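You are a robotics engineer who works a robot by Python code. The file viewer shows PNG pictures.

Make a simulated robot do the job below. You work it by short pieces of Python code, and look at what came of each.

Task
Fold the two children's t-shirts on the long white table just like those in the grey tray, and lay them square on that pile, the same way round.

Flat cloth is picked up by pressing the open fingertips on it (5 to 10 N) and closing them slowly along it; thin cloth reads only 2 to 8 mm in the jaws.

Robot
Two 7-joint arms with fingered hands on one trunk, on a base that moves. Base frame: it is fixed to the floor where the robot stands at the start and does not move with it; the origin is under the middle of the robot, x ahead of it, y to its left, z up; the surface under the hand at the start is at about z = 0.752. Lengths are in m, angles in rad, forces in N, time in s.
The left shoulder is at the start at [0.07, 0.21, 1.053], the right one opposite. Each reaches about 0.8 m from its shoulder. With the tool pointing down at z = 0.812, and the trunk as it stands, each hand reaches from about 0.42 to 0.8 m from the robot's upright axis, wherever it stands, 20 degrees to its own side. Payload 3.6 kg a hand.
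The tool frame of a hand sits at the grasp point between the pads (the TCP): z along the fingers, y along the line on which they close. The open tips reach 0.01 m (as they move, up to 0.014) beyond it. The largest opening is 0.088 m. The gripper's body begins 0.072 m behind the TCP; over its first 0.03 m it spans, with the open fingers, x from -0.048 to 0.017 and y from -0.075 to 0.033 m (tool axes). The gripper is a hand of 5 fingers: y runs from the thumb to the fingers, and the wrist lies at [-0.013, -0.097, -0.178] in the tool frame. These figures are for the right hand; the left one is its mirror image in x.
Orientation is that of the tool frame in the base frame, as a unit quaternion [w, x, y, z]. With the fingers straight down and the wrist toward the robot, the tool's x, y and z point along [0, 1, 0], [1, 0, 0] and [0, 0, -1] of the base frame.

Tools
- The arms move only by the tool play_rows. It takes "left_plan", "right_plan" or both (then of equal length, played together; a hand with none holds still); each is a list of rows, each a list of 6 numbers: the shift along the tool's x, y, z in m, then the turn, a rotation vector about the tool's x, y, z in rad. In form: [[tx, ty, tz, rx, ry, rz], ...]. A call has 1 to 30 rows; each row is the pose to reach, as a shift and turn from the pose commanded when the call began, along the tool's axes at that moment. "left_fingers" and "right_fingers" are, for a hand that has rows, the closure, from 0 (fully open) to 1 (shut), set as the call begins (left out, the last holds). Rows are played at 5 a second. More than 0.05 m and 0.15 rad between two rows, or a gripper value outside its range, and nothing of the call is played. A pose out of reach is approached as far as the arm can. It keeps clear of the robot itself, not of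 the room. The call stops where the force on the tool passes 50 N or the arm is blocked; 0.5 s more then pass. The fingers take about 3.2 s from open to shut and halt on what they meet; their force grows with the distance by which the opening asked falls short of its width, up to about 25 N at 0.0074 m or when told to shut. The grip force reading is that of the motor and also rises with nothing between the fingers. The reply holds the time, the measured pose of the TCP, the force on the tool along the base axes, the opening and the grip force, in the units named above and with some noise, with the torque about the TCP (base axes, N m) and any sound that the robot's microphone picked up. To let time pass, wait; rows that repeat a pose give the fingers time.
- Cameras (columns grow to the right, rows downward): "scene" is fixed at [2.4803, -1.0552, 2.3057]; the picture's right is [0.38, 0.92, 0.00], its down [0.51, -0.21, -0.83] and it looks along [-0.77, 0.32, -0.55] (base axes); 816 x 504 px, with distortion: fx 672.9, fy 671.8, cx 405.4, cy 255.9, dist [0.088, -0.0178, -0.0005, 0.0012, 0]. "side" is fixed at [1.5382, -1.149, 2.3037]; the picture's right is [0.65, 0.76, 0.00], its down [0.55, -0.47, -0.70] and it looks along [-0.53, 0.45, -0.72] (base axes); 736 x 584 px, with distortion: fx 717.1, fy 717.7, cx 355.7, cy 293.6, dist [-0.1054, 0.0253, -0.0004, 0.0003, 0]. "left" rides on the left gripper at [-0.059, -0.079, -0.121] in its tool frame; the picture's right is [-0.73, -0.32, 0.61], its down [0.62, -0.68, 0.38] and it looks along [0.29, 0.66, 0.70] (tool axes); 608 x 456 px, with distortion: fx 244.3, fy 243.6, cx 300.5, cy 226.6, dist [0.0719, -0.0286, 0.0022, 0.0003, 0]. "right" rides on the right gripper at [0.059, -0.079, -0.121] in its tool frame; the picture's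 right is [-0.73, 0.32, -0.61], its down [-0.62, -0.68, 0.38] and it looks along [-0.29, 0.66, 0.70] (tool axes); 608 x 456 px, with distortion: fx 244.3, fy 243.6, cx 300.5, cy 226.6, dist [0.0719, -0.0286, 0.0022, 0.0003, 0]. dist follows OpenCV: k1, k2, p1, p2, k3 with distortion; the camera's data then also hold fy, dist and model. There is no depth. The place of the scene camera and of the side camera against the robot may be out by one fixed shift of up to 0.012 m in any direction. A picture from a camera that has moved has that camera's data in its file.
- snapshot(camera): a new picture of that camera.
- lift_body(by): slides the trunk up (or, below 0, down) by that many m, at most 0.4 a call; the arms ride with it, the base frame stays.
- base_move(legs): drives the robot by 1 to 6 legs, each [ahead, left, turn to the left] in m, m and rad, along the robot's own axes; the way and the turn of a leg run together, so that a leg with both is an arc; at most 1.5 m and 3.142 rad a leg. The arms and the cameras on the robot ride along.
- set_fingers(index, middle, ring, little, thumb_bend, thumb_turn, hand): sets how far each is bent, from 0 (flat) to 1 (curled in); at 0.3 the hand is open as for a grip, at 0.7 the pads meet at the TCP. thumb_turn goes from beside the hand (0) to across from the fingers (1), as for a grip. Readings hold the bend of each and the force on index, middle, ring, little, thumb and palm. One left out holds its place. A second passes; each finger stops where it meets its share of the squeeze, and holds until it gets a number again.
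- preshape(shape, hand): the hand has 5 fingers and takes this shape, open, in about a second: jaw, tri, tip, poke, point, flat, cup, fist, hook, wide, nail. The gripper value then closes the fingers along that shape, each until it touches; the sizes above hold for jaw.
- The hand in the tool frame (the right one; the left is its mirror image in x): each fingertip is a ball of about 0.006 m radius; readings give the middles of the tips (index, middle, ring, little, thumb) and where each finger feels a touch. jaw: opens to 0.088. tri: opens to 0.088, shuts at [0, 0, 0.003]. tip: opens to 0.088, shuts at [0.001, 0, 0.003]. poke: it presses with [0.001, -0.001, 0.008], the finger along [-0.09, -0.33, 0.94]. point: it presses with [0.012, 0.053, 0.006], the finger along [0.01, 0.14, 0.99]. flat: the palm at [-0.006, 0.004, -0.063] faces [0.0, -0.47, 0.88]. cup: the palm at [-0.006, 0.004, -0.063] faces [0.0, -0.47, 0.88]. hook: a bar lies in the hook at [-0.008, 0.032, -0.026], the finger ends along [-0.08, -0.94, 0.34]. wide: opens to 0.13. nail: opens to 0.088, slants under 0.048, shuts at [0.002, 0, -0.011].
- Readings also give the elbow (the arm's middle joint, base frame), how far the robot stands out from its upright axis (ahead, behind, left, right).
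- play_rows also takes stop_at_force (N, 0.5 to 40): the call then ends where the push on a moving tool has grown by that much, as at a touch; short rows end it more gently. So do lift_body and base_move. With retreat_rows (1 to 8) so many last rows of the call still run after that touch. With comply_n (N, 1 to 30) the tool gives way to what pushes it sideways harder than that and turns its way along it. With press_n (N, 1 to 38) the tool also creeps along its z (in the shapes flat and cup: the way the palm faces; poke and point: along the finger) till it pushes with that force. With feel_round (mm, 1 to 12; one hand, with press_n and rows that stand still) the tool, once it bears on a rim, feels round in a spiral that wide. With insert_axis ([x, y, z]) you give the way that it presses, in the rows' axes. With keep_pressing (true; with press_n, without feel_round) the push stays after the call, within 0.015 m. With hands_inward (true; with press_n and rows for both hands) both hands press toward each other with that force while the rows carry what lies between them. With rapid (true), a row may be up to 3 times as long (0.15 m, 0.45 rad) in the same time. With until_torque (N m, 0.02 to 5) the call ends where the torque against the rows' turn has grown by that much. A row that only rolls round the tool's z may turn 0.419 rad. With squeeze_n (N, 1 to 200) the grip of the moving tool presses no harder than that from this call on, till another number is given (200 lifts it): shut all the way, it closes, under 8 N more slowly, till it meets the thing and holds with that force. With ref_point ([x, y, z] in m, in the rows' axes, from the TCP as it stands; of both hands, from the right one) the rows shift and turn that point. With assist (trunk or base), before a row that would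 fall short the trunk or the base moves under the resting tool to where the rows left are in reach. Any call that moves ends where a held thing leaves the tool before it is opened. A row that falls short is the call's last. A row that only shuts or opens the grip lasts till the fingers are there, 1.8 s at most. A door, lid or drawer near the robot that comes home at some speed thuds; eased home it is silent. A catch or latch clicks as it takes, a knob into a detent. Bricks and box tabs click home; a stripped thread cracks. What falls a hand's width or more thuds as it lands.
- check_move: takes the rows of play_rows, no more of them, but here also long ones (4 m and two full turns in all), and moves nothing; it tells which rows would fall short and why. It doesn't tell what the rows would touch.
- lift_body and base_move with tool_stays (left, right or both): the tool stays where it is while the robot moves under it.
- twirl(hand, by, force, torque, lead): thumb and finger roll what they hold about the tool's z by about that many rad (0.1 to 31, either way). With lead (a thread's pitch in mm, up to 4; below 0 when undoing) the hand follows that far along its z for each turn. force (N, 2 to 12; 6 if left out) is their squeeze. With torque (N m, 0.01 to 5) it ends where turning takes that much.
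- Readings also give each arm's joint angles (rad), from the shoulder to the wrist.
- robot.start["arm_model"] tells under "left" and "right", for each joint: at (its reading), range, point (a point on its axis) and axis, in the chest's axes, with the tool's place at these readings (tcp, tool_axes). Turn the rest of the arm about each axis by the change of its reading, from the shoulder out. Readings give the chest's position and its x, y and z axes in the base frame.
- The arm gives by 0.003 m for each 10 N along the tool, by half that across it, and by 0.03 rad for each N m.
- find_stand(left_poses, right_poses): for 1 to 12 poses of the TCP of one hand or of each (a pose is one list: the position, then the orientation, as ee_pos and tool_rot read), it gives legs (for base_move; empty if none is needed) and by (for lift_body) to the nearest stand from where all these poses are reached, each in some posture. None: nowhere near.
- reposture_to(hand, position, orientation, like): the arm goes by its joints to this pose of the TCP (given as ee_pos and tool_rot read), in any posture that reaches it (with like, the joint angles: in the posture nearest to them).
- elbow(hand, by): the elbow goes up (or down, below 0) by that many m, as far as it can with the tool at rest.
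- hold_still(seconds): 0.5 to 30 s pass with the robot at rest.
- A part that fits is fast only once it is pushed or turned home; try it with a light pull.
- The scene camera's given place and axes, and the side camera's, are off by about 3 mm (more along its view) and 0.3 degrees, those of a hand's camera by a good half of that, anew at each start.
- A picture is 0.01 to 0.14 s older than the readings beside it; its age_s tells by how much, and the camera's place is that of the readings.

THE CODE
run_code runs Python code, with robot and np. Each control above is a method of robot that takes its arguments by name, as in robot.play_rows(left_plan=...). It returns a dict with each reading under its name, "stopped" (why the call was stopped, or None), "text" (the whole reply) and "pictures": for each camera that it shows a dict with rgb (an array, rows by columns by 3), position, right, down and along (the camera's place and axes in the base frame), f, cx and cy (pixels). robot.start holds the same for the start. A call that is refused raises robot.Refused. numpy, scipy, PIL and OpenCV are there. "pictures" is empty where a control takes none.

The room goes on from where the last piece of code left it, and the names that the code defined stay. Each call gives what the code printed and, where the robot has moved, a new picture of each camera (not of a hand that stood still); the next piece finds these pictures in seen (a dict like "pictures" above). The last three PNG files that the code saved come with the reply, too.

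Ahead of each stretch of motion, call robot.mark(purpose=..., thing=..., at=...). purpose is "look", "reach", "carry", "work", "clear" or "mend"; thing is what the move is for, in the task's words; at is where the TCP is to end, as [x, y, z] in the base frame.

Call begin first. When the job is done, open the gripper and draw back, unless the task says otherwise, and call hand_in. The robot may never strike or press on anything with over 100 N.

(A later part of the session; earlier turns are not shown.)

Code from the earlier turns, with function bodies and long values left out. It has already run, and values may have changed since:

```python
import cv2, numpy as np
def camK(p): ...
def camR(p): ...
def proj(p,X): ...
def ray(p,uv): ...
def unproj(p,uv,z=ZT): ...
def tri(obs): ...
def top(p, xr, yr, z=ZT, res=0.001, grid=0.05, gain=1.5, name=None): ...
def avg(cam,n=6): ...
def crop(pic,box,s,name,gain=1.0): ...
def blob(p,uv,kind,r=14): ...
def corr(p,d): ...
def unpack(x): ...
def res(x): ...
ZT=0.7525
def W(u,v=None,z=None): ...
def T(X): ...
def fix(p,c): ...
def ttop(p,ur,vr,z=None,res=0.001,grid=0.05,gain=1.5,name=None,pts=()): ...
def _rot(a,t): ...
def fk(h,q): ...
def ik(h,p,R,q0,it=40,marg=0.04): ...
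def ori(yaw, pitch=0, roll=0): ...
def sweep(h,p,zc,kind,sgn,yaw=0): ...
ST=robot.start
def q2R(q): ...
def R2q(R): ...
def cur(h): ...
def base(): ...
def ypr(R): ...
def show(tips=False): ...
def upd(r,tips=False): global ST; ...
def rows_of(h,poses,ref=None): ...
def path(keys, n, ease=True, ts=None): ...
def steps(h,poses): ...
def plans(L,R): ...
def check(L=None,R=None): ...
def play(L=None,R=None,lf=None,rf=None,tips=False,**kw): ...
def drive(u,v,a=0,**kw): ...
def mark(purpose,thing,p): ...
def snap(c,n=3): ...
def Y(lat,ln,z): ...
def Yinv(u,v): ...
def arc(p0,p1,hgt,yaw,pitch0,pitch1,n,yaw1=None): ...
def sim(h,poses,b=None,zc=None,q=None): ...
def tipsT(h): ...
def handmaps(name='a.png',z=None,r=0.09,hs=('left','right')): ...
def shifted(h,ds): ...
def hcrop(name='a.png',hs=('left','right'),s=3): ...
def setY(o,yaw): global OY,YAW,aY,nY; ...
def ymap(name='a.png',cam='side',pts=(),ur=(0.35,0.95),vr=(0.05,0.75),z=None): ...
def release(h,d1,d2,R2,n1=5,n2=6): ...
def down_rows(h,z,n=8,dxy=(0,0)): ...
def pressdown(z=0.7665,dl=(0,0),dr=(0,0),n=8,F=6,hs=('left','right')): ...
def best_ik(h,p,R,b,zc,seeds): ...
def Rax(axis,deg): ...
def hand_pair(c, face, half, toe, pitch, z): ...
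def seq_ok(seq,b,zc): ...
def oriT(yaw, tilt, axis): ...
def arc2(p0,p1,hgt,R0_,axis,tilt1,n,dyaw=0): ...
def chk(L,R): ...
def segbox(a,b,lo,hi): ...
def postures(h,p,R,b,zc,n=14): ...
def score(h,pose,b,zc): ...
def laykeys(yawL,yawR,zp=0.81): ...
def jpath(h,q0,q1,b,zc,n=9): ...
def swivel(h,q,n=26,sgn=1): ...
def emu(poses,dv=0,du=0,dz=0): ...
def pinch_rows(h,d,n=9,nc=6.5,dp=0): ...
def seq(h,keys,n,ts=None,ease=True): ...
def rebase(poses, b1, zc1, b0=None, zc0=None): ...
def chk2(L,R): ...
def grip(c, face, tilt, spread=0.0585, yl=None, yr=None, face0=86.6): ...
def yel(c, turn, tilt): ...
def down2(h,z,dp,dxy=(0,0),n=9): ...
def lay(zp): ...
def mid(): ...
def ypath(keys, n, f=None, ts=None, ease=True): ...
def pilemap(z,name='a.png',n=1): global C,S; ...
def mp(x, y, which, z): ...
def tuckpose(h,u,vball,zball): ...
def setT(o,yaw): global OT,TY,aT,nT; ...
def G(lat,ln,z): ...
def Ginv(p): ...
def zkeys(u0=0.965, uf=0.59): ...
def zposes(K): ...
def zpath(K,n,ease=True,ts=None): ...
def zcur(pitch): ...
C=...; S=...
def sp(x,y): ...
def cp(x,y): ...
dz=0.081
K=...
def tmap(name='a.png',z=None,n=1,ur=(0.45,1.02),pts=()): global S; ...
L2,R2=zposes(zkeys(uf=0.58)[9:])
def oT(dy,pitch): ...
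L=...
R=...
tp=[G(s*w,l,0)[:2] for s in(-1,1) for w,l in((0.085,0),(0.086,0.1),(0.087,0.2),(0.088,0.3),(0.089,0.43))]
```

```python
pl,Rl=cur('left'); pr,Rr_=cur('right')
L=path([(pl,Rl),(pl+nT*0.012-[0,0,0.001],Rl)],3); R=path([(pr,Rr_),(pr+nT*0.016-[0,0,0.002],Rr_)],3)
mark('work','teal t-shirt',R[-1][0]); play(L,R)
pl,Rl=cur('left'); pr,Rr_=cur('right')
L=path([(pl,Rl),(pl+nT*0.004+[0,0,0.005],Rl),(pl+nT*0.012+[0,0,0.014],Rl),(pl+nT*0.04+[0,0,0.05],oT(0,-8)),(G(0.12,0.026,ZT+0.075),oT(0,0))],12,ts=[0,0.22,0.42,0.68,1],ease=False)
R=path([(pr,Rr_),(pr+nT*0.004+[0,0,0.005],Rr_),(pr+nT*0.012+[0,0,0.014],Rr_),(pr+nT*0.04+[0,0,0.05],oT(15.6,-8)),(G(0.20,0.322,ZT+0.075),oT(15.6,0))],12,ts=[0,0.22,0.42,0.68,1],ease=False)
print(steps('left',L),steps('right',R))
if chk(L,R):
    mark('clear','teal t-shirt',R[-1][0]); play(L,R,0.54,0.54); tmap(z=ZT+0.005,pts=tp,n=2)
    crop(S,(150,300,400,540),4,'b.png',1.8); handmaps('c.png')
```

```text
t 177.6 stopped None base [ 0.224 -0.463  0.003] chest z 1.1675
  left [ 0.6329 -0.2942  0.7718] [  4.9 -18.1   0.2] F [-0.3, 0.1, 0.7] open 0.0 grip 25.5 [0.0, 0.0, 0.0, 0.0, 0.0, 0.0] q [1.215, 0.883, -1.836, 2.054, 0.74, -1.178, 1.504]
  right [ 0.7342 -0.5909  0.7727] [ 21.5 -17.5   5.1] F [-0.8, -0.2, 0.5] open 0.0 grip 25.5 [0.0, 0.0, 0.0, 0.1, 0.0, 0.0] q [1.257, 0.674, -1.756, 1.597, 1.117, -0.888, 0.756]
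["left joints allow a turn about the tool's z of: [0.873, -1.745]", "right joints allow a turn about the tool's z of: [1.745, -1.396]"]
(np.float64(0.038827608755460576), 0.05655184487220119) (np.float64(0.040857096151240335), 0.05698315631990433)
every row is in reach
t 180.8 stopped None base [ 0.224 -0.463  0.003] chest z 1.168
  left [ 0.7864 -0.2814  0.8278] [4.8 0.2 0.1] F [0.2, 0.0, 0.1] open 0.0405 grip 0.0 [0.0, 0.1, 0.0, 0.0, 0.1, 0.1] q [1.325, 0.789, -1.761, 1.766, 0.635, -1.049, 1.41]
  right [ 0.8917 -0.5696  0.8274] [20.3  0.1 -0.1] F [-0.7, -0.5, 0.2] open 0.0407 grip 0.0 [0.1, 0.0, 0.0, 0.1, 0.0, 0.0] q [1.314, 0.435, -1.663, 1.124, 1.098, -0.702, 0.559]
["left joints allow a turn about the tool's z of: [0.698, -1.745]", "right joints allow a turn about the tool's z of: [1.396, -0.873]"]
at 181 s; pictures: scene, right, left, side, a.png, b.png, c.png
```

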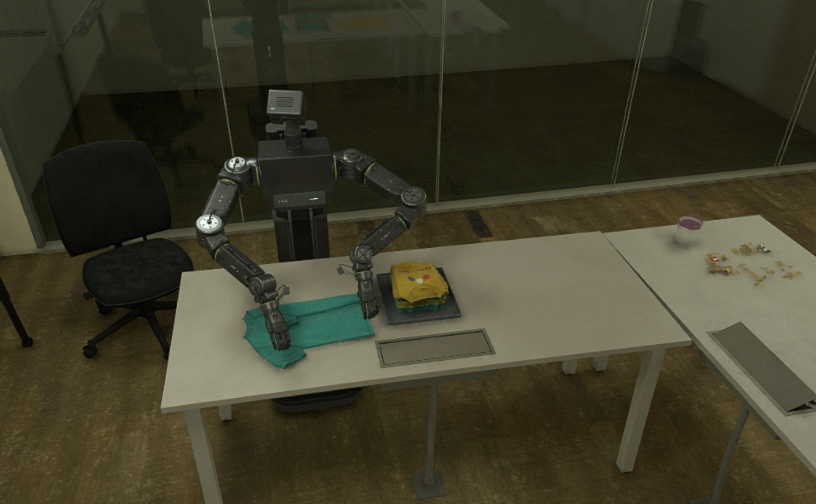

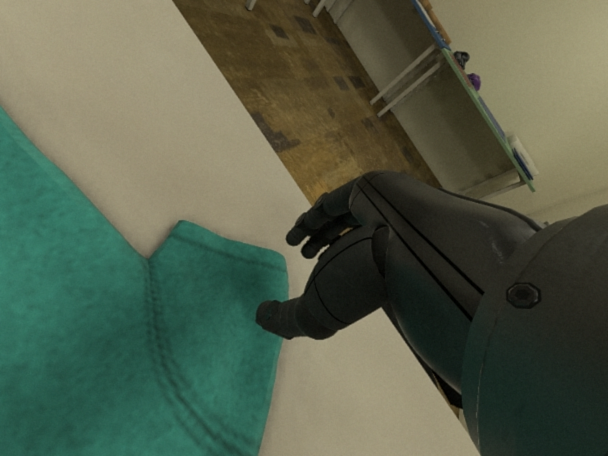

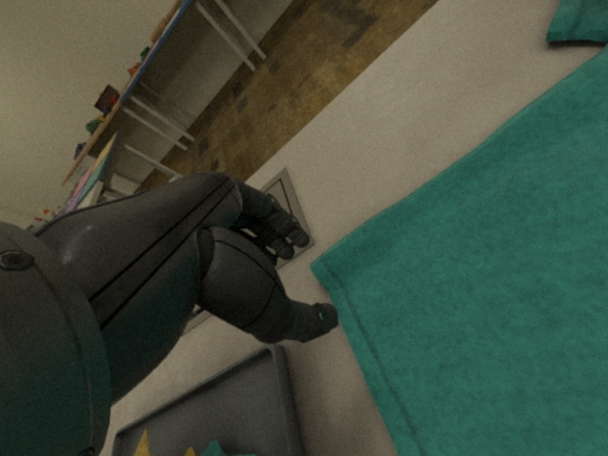

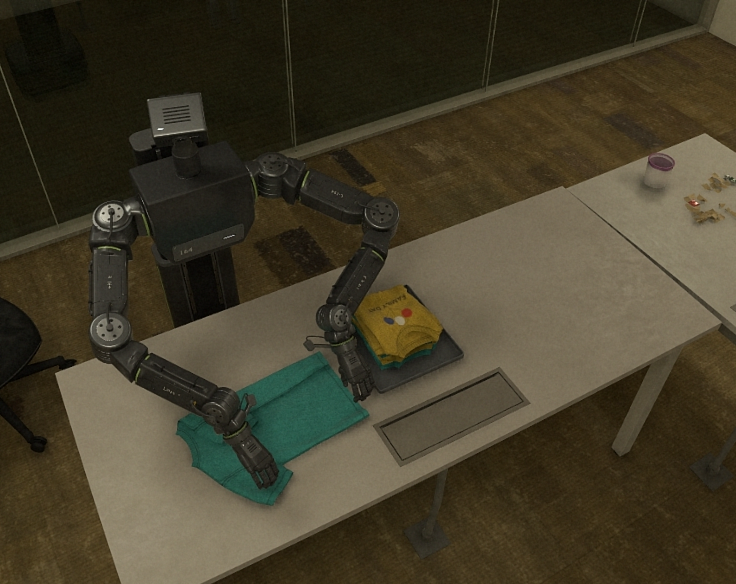

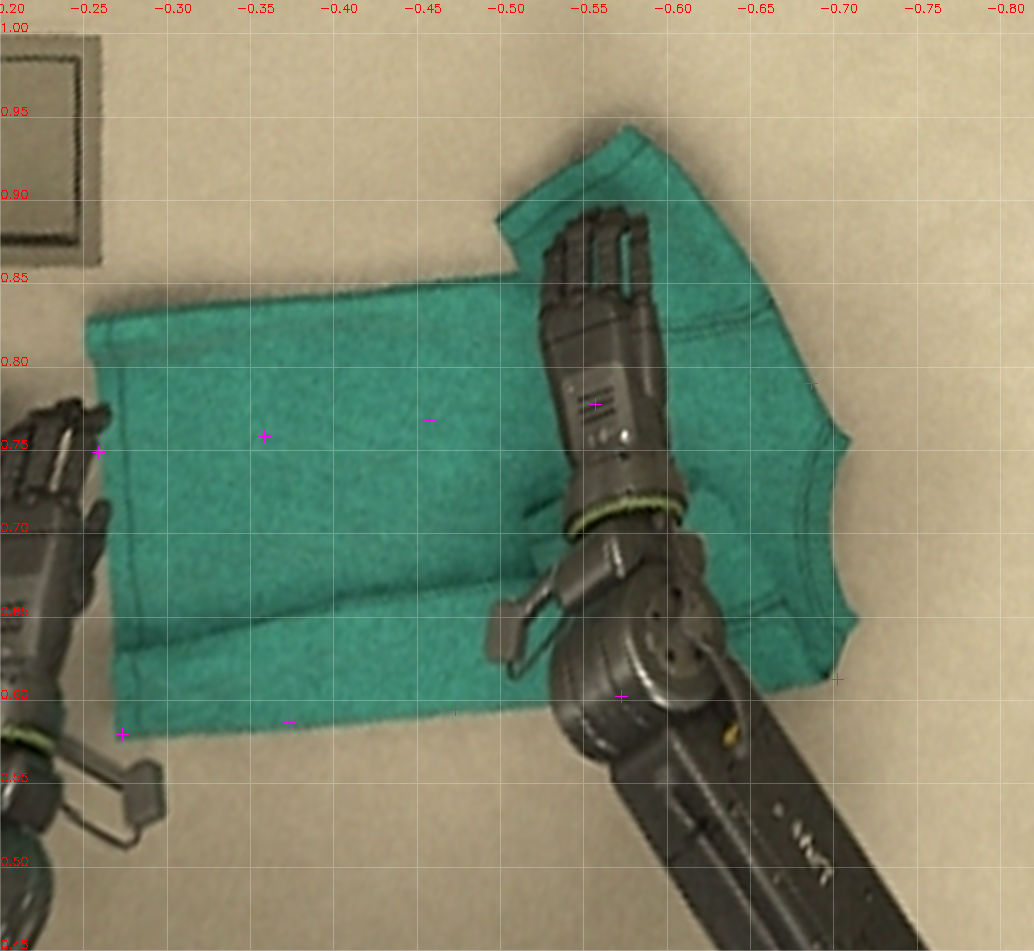

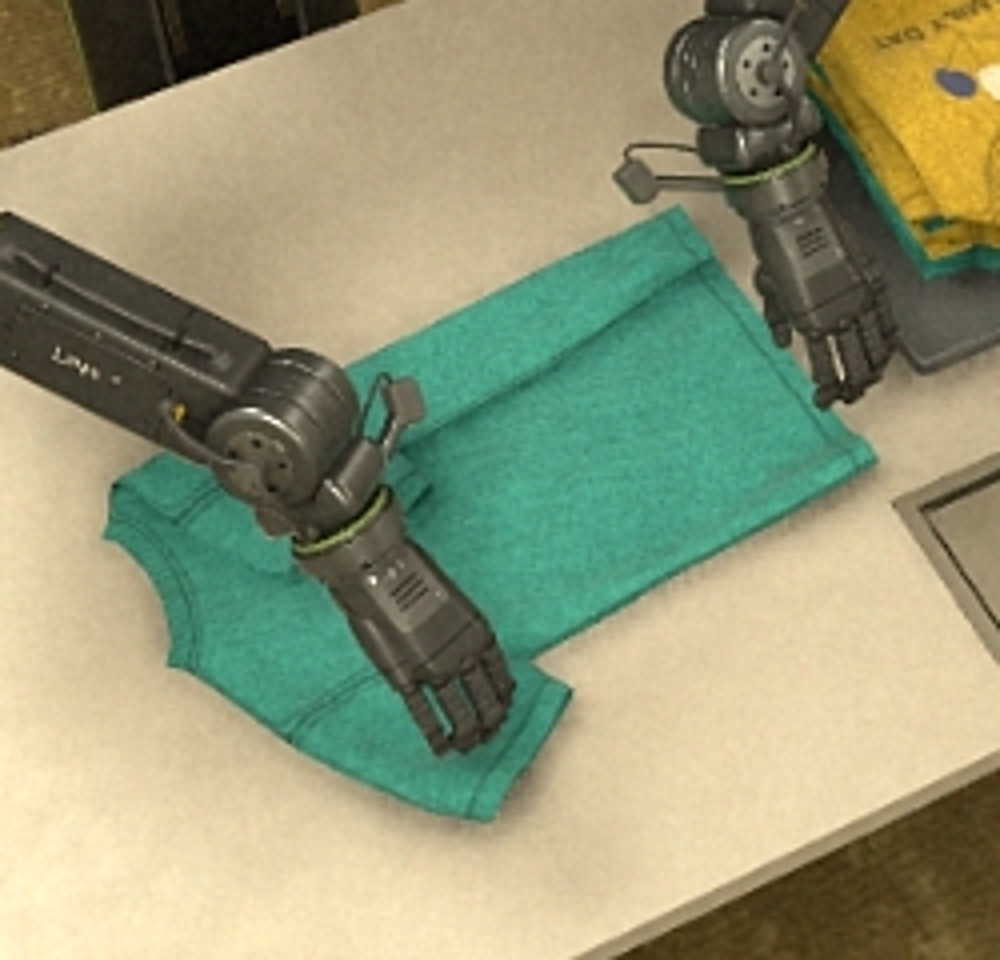

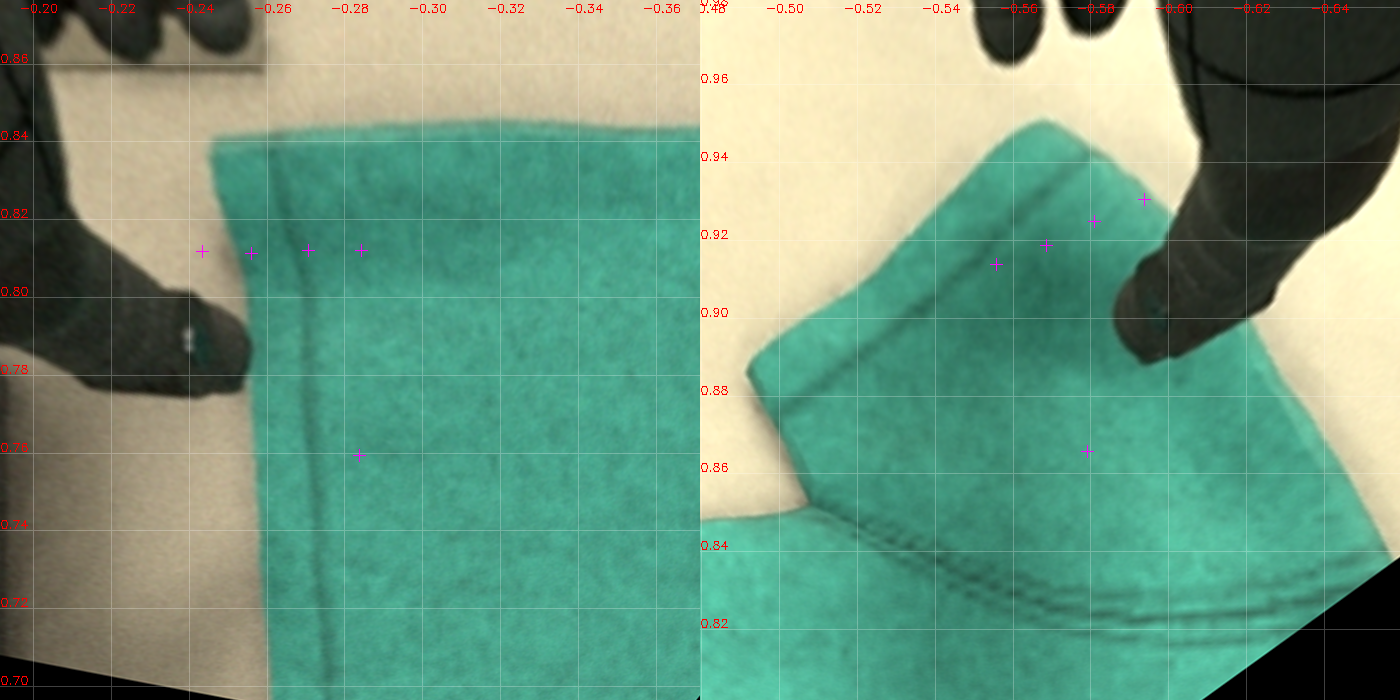

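```python
gL=(np.array([0.820,-0.279,ZT+0.028]),oT(0,0)); gR=(np.array([0.924,-0.559,ZT+0.028]),ori(24))
AL=path([cur('left'),(gL[0]+[-0.008,0,0.022],gL[1]),gL],5); AR=path([cur('right'),(gR[0]+[-0.008,-0.002,0.022],gR[1]),gR],5)
FL=arc2(G(0.135,0.027,ZT+0.01),G(0.046,0.027,ZT+0.021),0.034,gL[1],-aT,-38,16)
FR=arc2(G(0.213,0.32,ZT+0.01),G(-0.005,0.325,ZT+0.028),0.10,gR[1],-aT,-36,16,dyaw=-28)
print(FL[-1][1][:,2],ypr(FR[-1][1]))
if chk(AL+[(gL[0]-[0,0,0.02],gL[1])]+FL,AR+[(gR[0]-[0,0,0.02],gR[1])]+FR):
    mark('reach','teal t-shirt',gR[0]-[0,0,0.018]); play(AL,AR); handmaps('c.png')
```

```text
[ 0.6133187   0.05365843 -0.78801075] [  0.1  33.8 -13.3]
every row is in reach
t 183.1 stopped None base [ 0.224 -0.463  0.003] chest z 1.1678
  left [ 0.8195 -0.2789  0.7798] [ 5.2 -0.2  0.1] F [0.3, -0.2, 0.5] open 0.0405 grip 0.1 [0.0, 0.0, 0.1, 0.0, 0.1, 0.0] q [1.26, 0.675, -1.784, 1.513, 0.632, -0.908, 1.379]
  right [ 0.9241 -0.5585  0.7811] [24.2  0.2 -0. ] F [-0.5, -0.1, 0.9] open 0.0407 grip 0.1 [0.0, 0.0, 0.1, 0.1, 0.0, 0.0] q [1.208, 0.202, -1.571, 0.639, 1.367, -0.592, 0.068]
["left joints allow a turn about the tool's z of: [0.524, -1.571]", "right joints allow a turn about the tool's z of: [0.0, 0.0]"]
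at 183 s; pictures: scene, right, left, side, c.png
```

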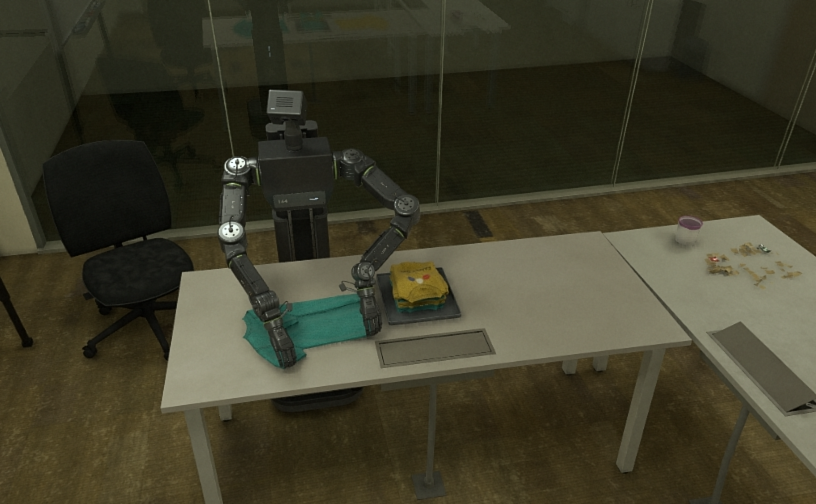

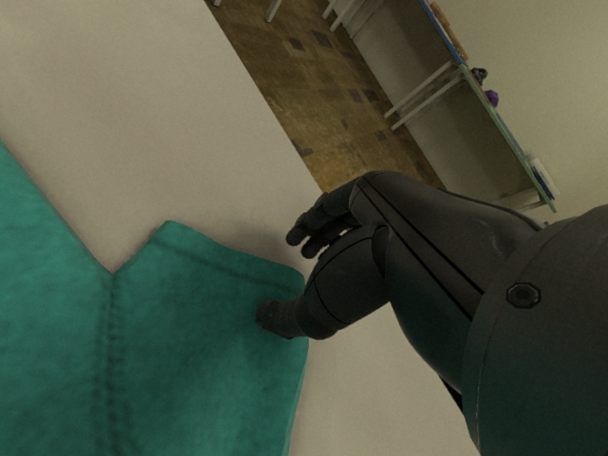

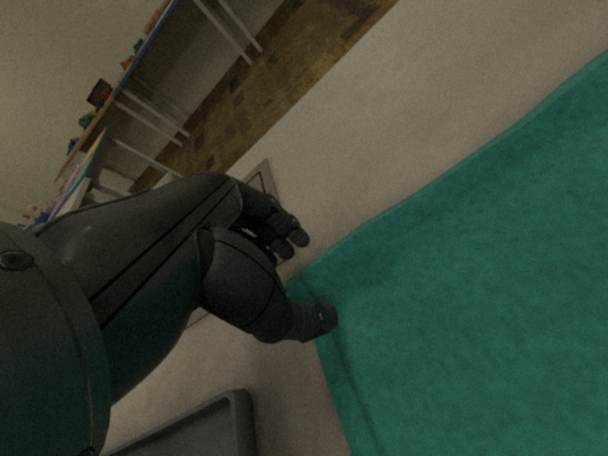

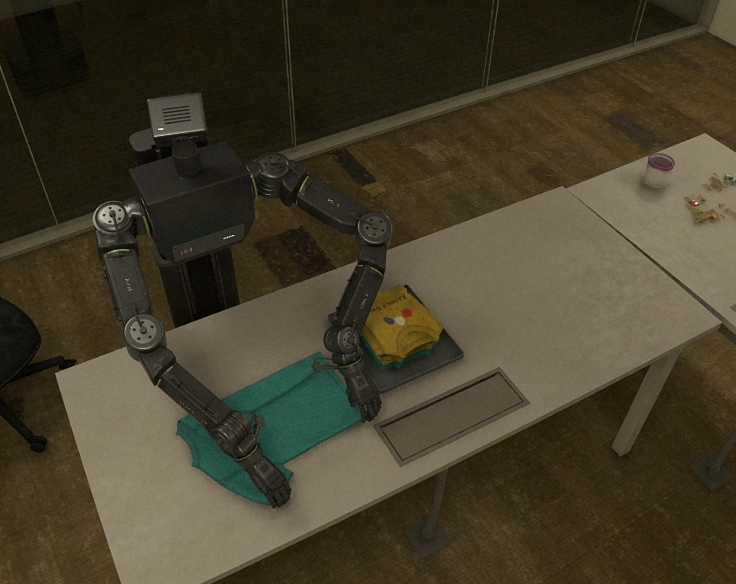

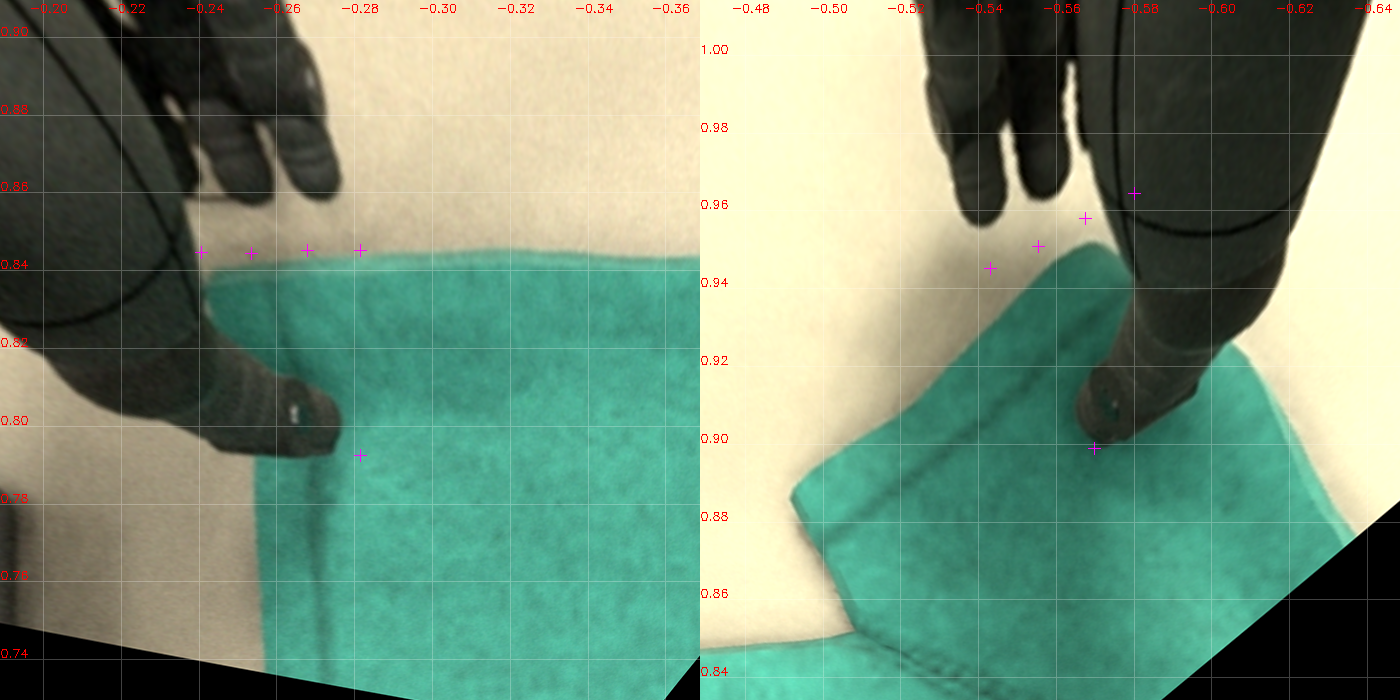

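```python
mark('reach','teal t-shirt',[0.924,-0.559,0.7625])
pressdown(dl=(0.001,0),n=9)
if min(ST['left_force'][2],ST['right_force'][2])>3.5:
    mark('work','teal t-shirt',[0.906,-0.567,0.7625])
    play(pinch_rows('left',-0.020,9),pinch_rows('right',-0.020,9),1.0,1.0,press_n=6); hcrop('b.png')
    print(Ginv(cur('left')[0]),Ginv(cur('right')[0])); tmap(z=ZT+0.005,pts=tp);
```

```text
t 185.2 stopped None base [ 0.224 -0.463  0.003] chest z 1.1678
  left [ 0.8204 -0.2796  0.7622] [ 5.2 -0.4  0.1] F [0.1, -0.1, 6.8] open 0.0409 grip 0.1 [0.0, 0.0, 0.0, 0.0, 0.0, 0.0] q [1.222, 0.648, -1.78, 1.454, 0.616, -0.874, 1.377]
  right [ 0.9244 -0.5588  0.7626] [24.2 -0.   0. ] F [-0.3, -0.4, 5.2] open 0.0407 grip 0.1 [0.1, 0.1, 0.0, 0.0, 0.0, 0.0] q [1.166, 0.126, -1.517, 0.48, 1.428, -0.569, -0.079]
["left joints allow a turn about the tool's z of: [0.524, -1.571]", "right joints allow a turn about the tool's z of: [0.0, 0.0]"]
t 187.8 stopped None base [ 0.224 -0.463  0.003] chest z 1.1678
  left [ 0.8002 -0.2816  0.7632] [ 5.2 -0.2 -0. ] F [0.8, -0.8, 4.9] open 0.0 grip 24.5 [0.1, 0.0, 0.0, 0.0, 0.0, 0.0] q [1.204, 0.689, -1.775, 1.553, 0.557, -0.922, 1.431]
  right [ 0.9059 -0.5671  0.7631] [24.2  0.3 -0. ] F [-0.5, -0.3, 7.4] open 0.0 grip 25.0 [0.0, 3.1, 0.0, 0.0, 0.1, 0.0] q [1.173, 0.276, -1.592, 0.763, 1.274, -0.56, 0.18]
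["left joints allow a turn about the tool's z of: [0.698, -1.745]", "right joints allow a turn about the tool's z of: [0.0, 0.0]"]
[0.1343 0.0274] [0.2147 0.321 ]
at 192 s; pictures: scene, right, left, side, b.png, a.png
```

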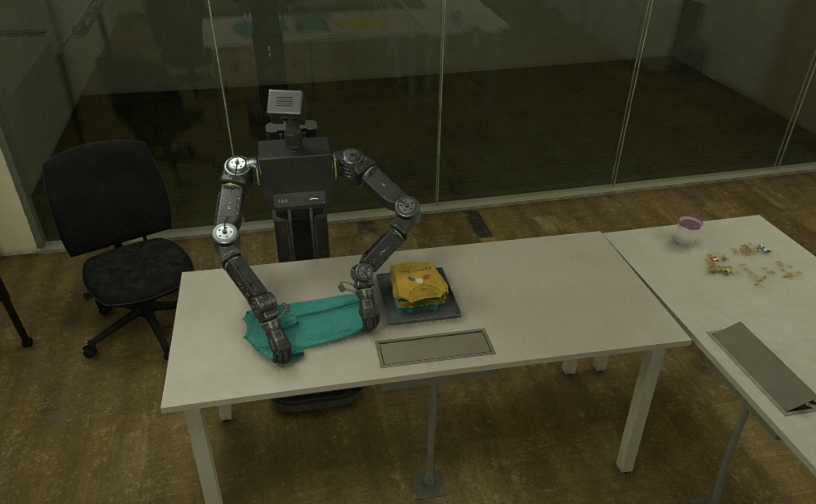

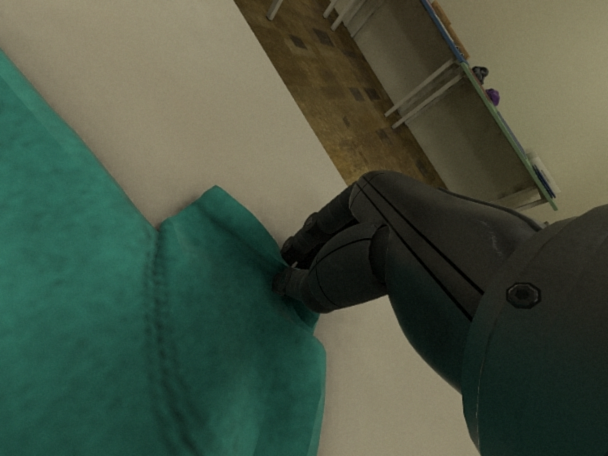

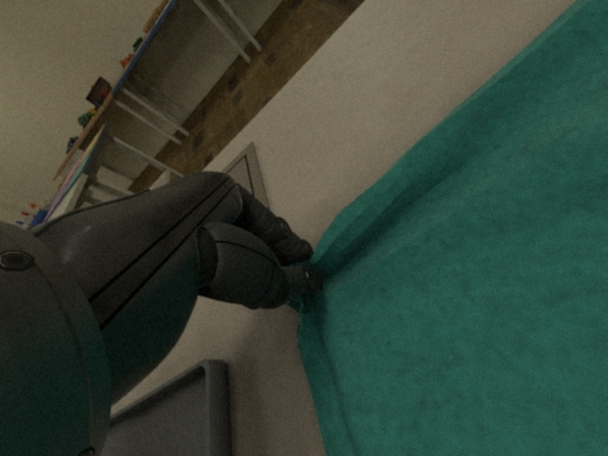

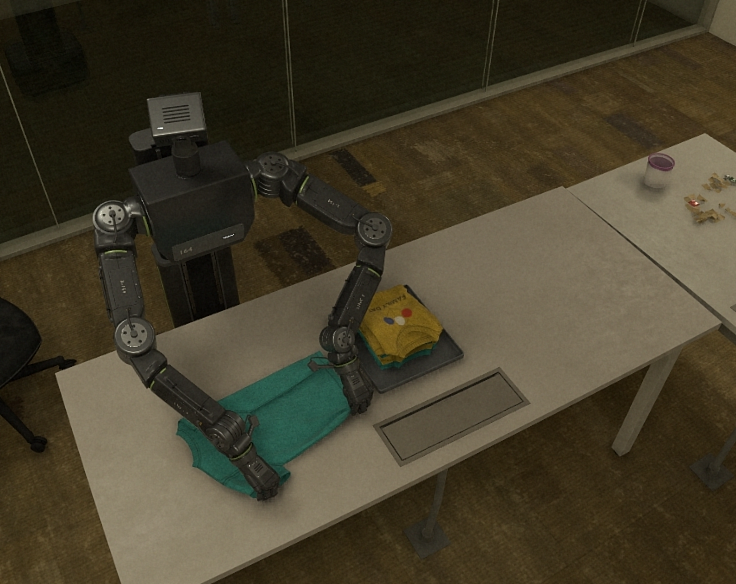

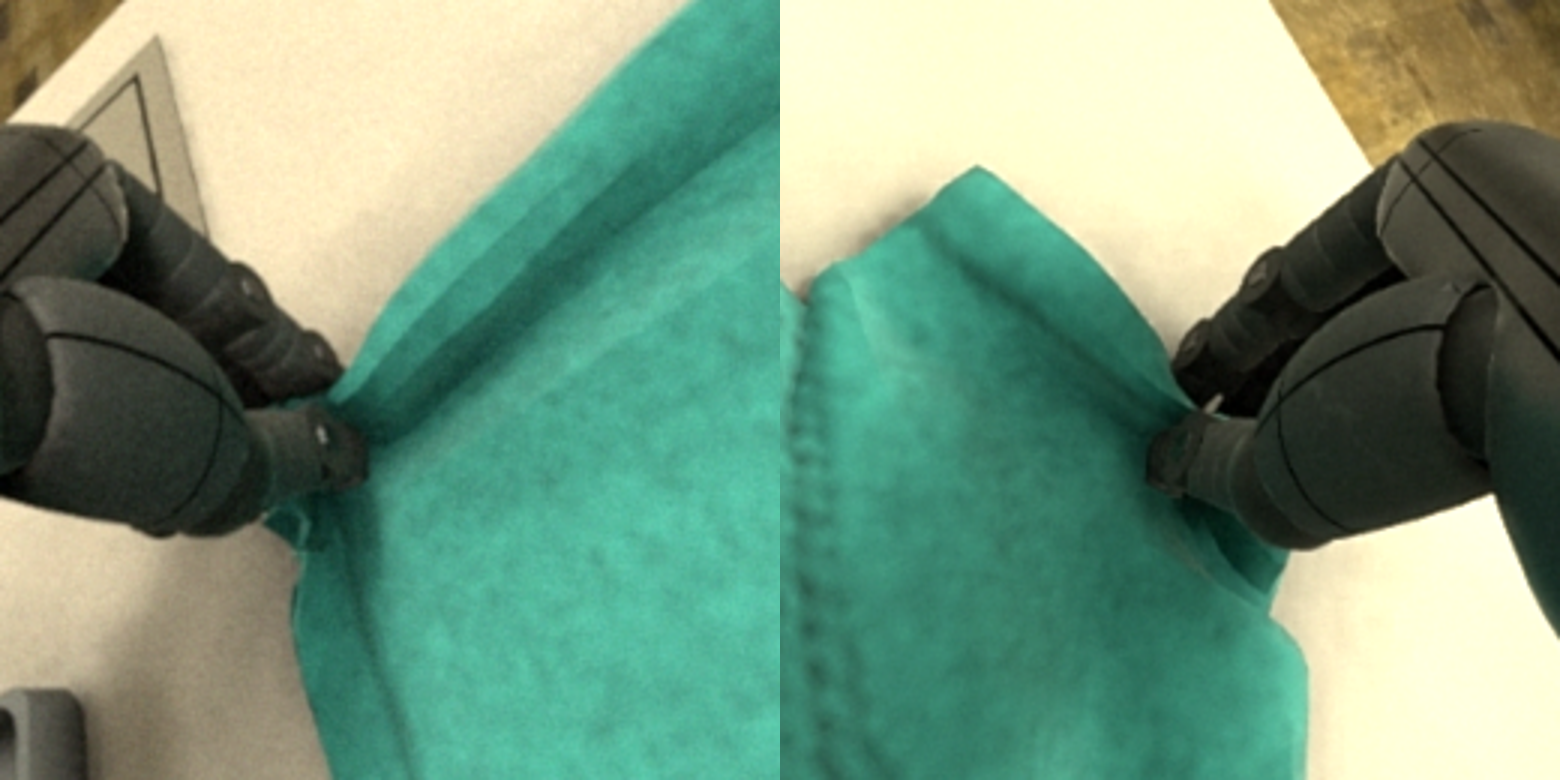

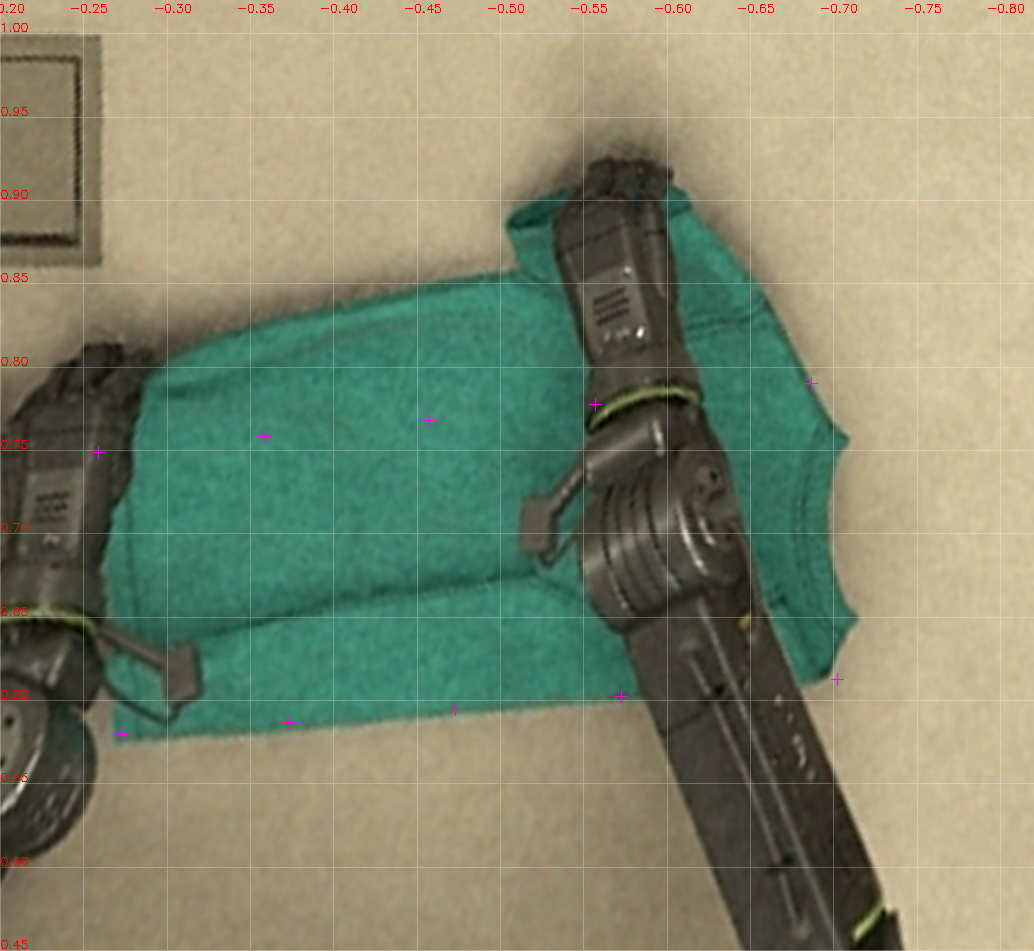

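```python
FL=arc2(cur('left')[0],G(0.043,0.027,ZT+0.021),0.034,cur('left')[1],-aT,-38,16)
FR=arc2(cur('right')[0],G(-0.008,0.327,ZT+0.028),0.102,cur('right')[1],-aT,-36,16,dyaw=-26)
print(steps('left',FL),steps('right',FR))
if chk(FL,FR):
    mark('work','teal t-shirt',FR[-1][0]); play(FL,FR); tmap(z=ZT+0.008,pts=tp,ur=(0.5,0.9)); crop(S,(160,320,380,490),5,'b.png',1.8)
```

```text
(np.float64(0.011837727435476718), 0.11506226187761218) (np.float64(0.028841554892674186), 0.13444016063512448)
every row is in reach
t 200.2 stopped None base [ 0.224 -0.463  0.003] chest z 1.1668
  left [ 0.7096 -0.289   0.7711] [ 5.3 37.8 -0.2] F [1.7, 0.1, -0.7] open 0.0 grip 25.0 [0.1, 0.0, 0.0, 0.0, 0.1, 0.1] q [0.712, 0.822, -1.67, 1.92, -0.681, -1.325, 1.946]
  right [ 0.6849 -0.5922  0.7776] [  2.5  33.8 -13.5] F [-0.8, -0.1, 0.4] open 0.0 grip 25.3 [0.0, 0.0, 0.1, 0.0, 0.0, 0.0] q [0.234, 0.604, -1.11, 1.974, -0.787, -1.279, 1.318]
["left joints allow a turn about the tool's z of: [1.92, -1.396]", "right joints allow a turn about the tool's z of: [1.047, -4.189]"]
at 200 s; pictures: scene, right, left, side, a.png, b.png
```

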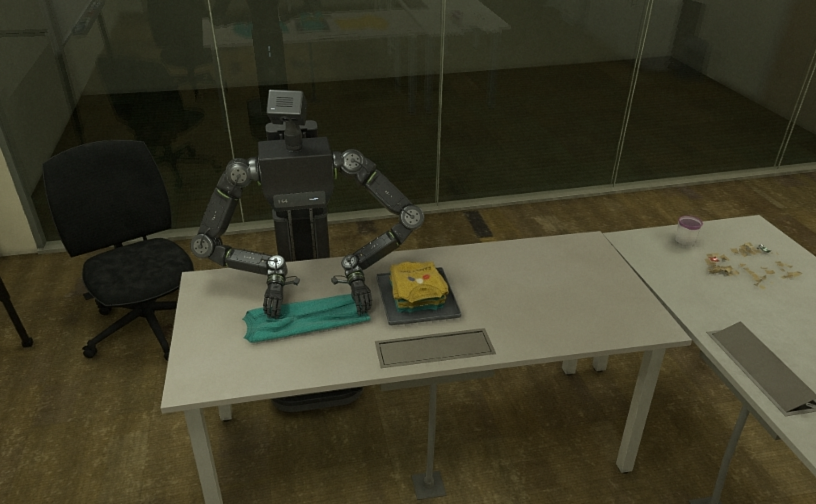

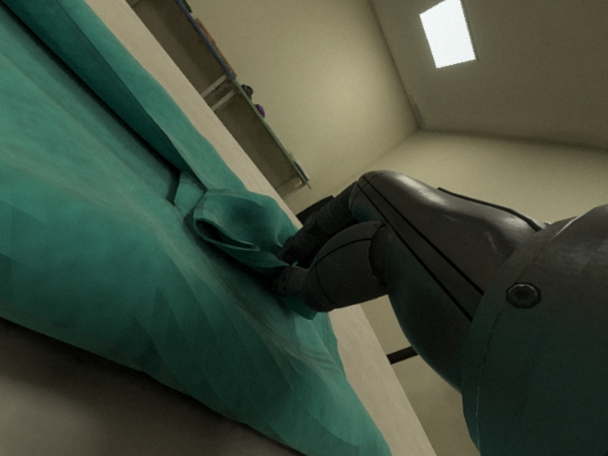

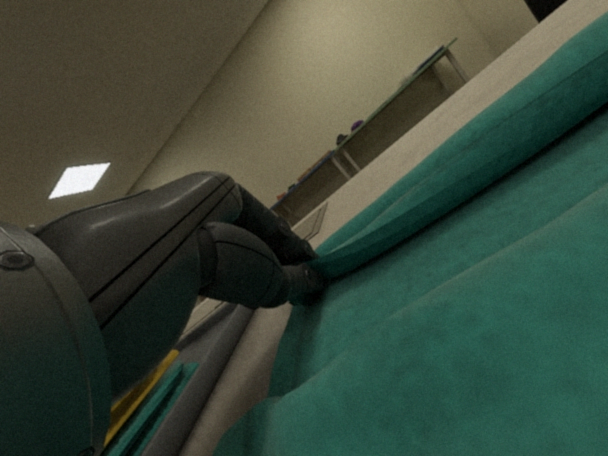

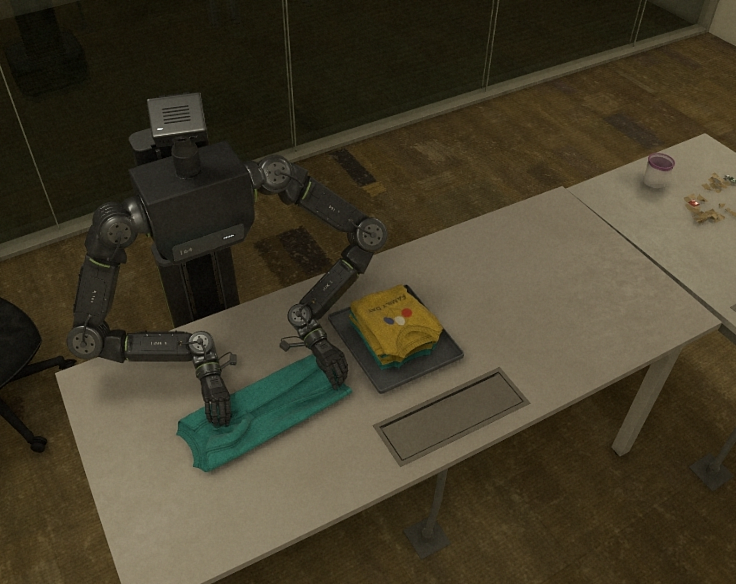

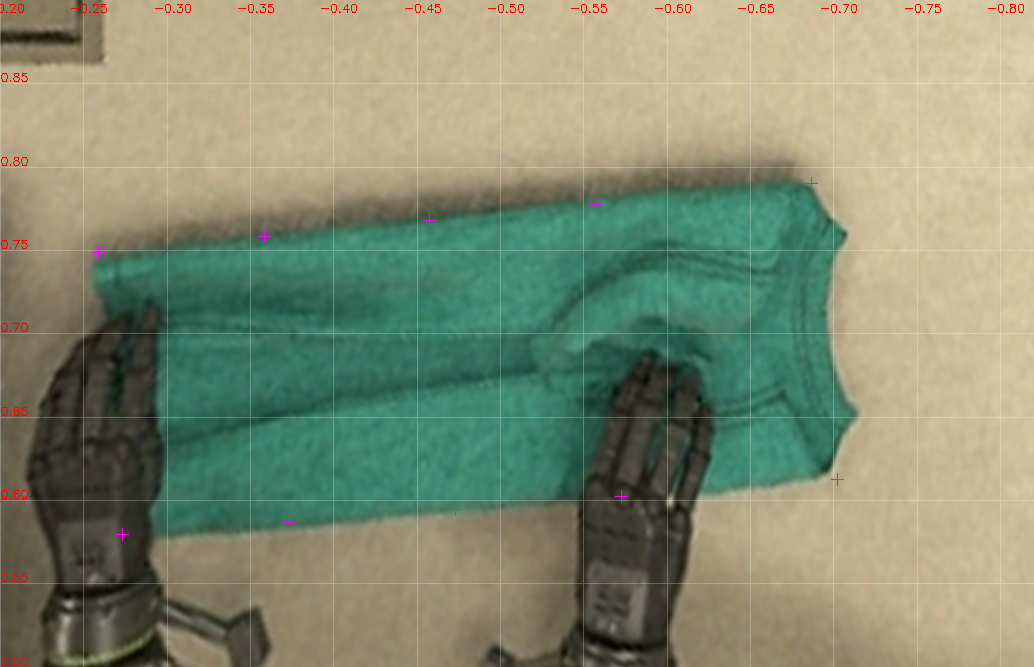

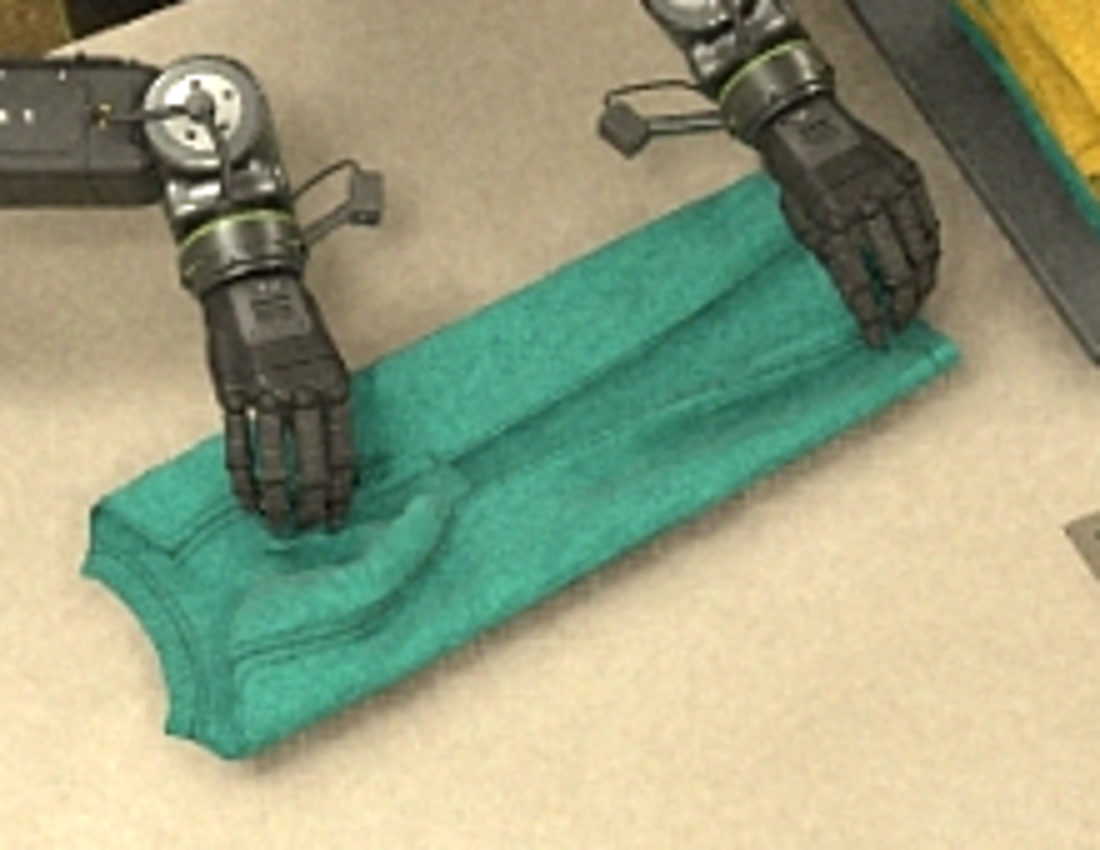

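```python
pl,Rl=cur('left'); pr,Rr_=cur('right')
L=path([(pl,Rl),(pl-nT*0.004,Rl)],3); R=path([(pr,Rr_),(pr-nT*0.02+[0,0,0.001],Rr_)],3)
mark('work','teal t-shirt',R[-1][0]); play(L,R)
pl,Rl=cur('left'); pr,Rr_=cur('right')
def relrows(p,R): return [(p+nT*a+[0,0,z],R) for a,z in((-0.001,0.002),(-0.003,0.005),(-0.007,0.009),(-0.013,0.013),(-0.02,0.018))]
RL=relrows(pl,Rl); RR=relrows(pr,Rr_)
yTL=TY-90+15; yTR=TY+90-15
gL=(G(-0.064,0.016,ZT+0.028),ori(yTL)); gR=(G(0.058,0.014,ZT+0.028),ori(yTR))
AL=path([RL[-1],(pl+[-0.035,0,0.05],ori(-8,30)),(np.array([0.64,-0.288,0.845]),ori(-45,14)),(gL[0]+[0.003,0,0.05],ori(yTL+3,2))],17)
AR=path([RR[-1],(pr+[-0.025,0.005,0.05],ori(12,28)),(np.array([0.69,-0.48,0.85]),ori(50,12)),(gR[0]+[0.003,-0.03,0.05],ori(yTR-3,2))],17)
print(steps('left',RL+AL),steps('right',RR+AR))
HL=arc2(G(-0.059,0.038,ZT+0.012),G(-0.063,0.395,ZT+0.04),0.152,gL[1],nT,33,8)
HR=arc2(G(0.056,0.033,ZT+0.012),G(0.06,0.395,ZT+0.04),0.152,gR[1],nT,36,8)
print(HL[-1][1][:,2])
chk(RL+AL,RR+AR)
chk2(RL[-1:]+AL[::2]+[(gL[0]-[0,0,0.02],gL[1])]+HL,RR[-1:]+AR[::2]+[(gR[0]-[0,0,0.02],gR[1])]+HR)
```

```text
t 201.2 stopped None base [ 0.224 -0.463  0.003] chest z 1.1673
  left [ 0.7052 -0.2888  0.771 ] [ 5.3 37.8 -0.2] F [1.8, 0.2, -0.9] open 0.0 grip 25.2 [0.0, 0.0, 0.0, 0.1, 0.0, 0.0] q [0.62, 0.829, -1.567, 1.929, -0.714, -1.293, 1.899]
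  right [ 0.6647 -0.5936  0.7786] [  2.5  33.8 -13.5] F [-0.7, 0.1, 0.0] open 0.0 grip 25.1 [0.0, 0.1, 0.0, 0.1, 0.1, 0.1] q [0.117, 0.592, -1.033, 2.023, -0.85, -1.251, 1.274]
["left joints allow a turn about the tool's z of: [1.92, -1.396]", "right joints allow a turn about the tool's z of: [1.047, -4.189]"]
(np.float64(0.009041317274300218), 0.15727867313845428) (np.float64(0.03635811647610787), 0.1787724835910764)
[-0.04746842  0.54256652 -0.83867057]
every row is in reach
left hand would fall short: row 19 (row 19: the arm would meet the robot's body; short by 0.02 m and 0.0 rad; the last pose is in reach with the trunk moved by -0.05 m; with assist the robot looks for a place from which the rows are in reach)
at 201 s; pictures: scene, right, left, side
```

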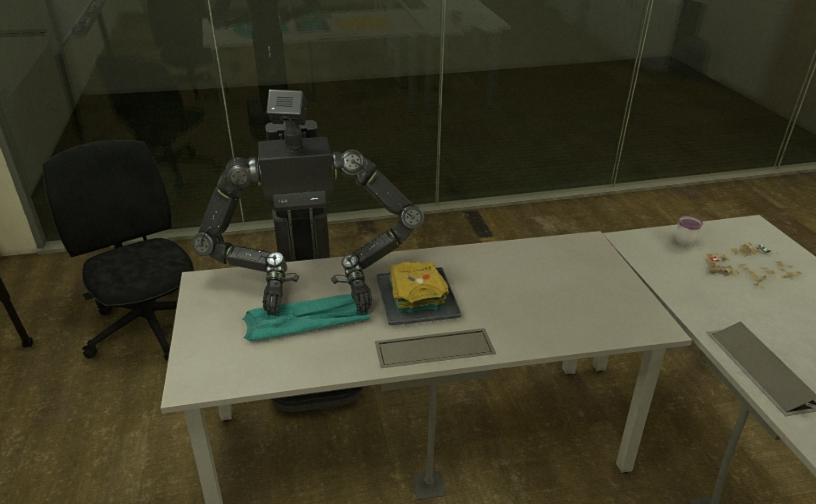

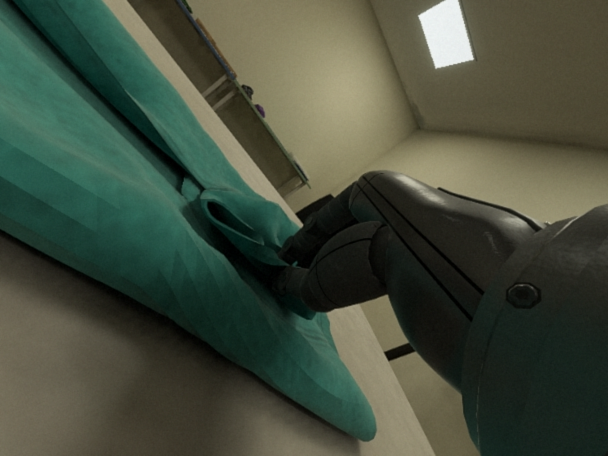

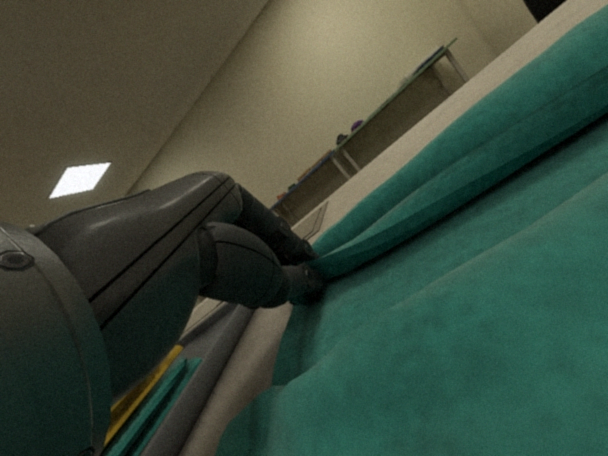

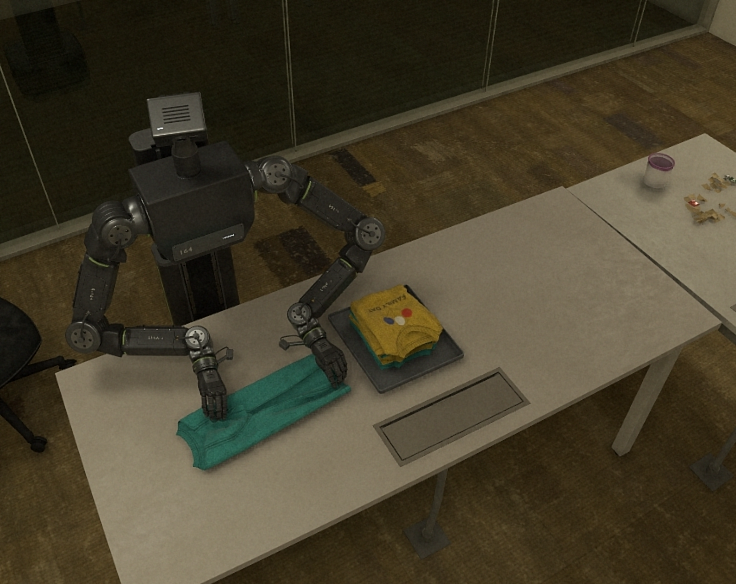

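```python
print(cur('left'),cur('right'),base())
```

```text
(array([ 0.70520356, -0.28879227,  0.771     ]), array([[-0.09069531,  0.78703637,  0.61020334],
       [ 0.9958763 ,  0.07301881,  0.05383919],
       [-0.00218292,  0.61257   , -0.79041333]])) (array([ 0.66468757, -0.59355604,  0.7786    ]), array([[ 0.08796997,  0.830564  ,  0.54993157],
       [ 0.97697033,  0.03580015, -0.21035048],
       [-0.19439716,  0.55577135, -0.80828705]])) (np.float64(0.22437120945119804), np.float64(-0.46315748981248983), np.float64(0.0031848394913138733))
at 201 s; pictures: none, as the robot has not moved
```

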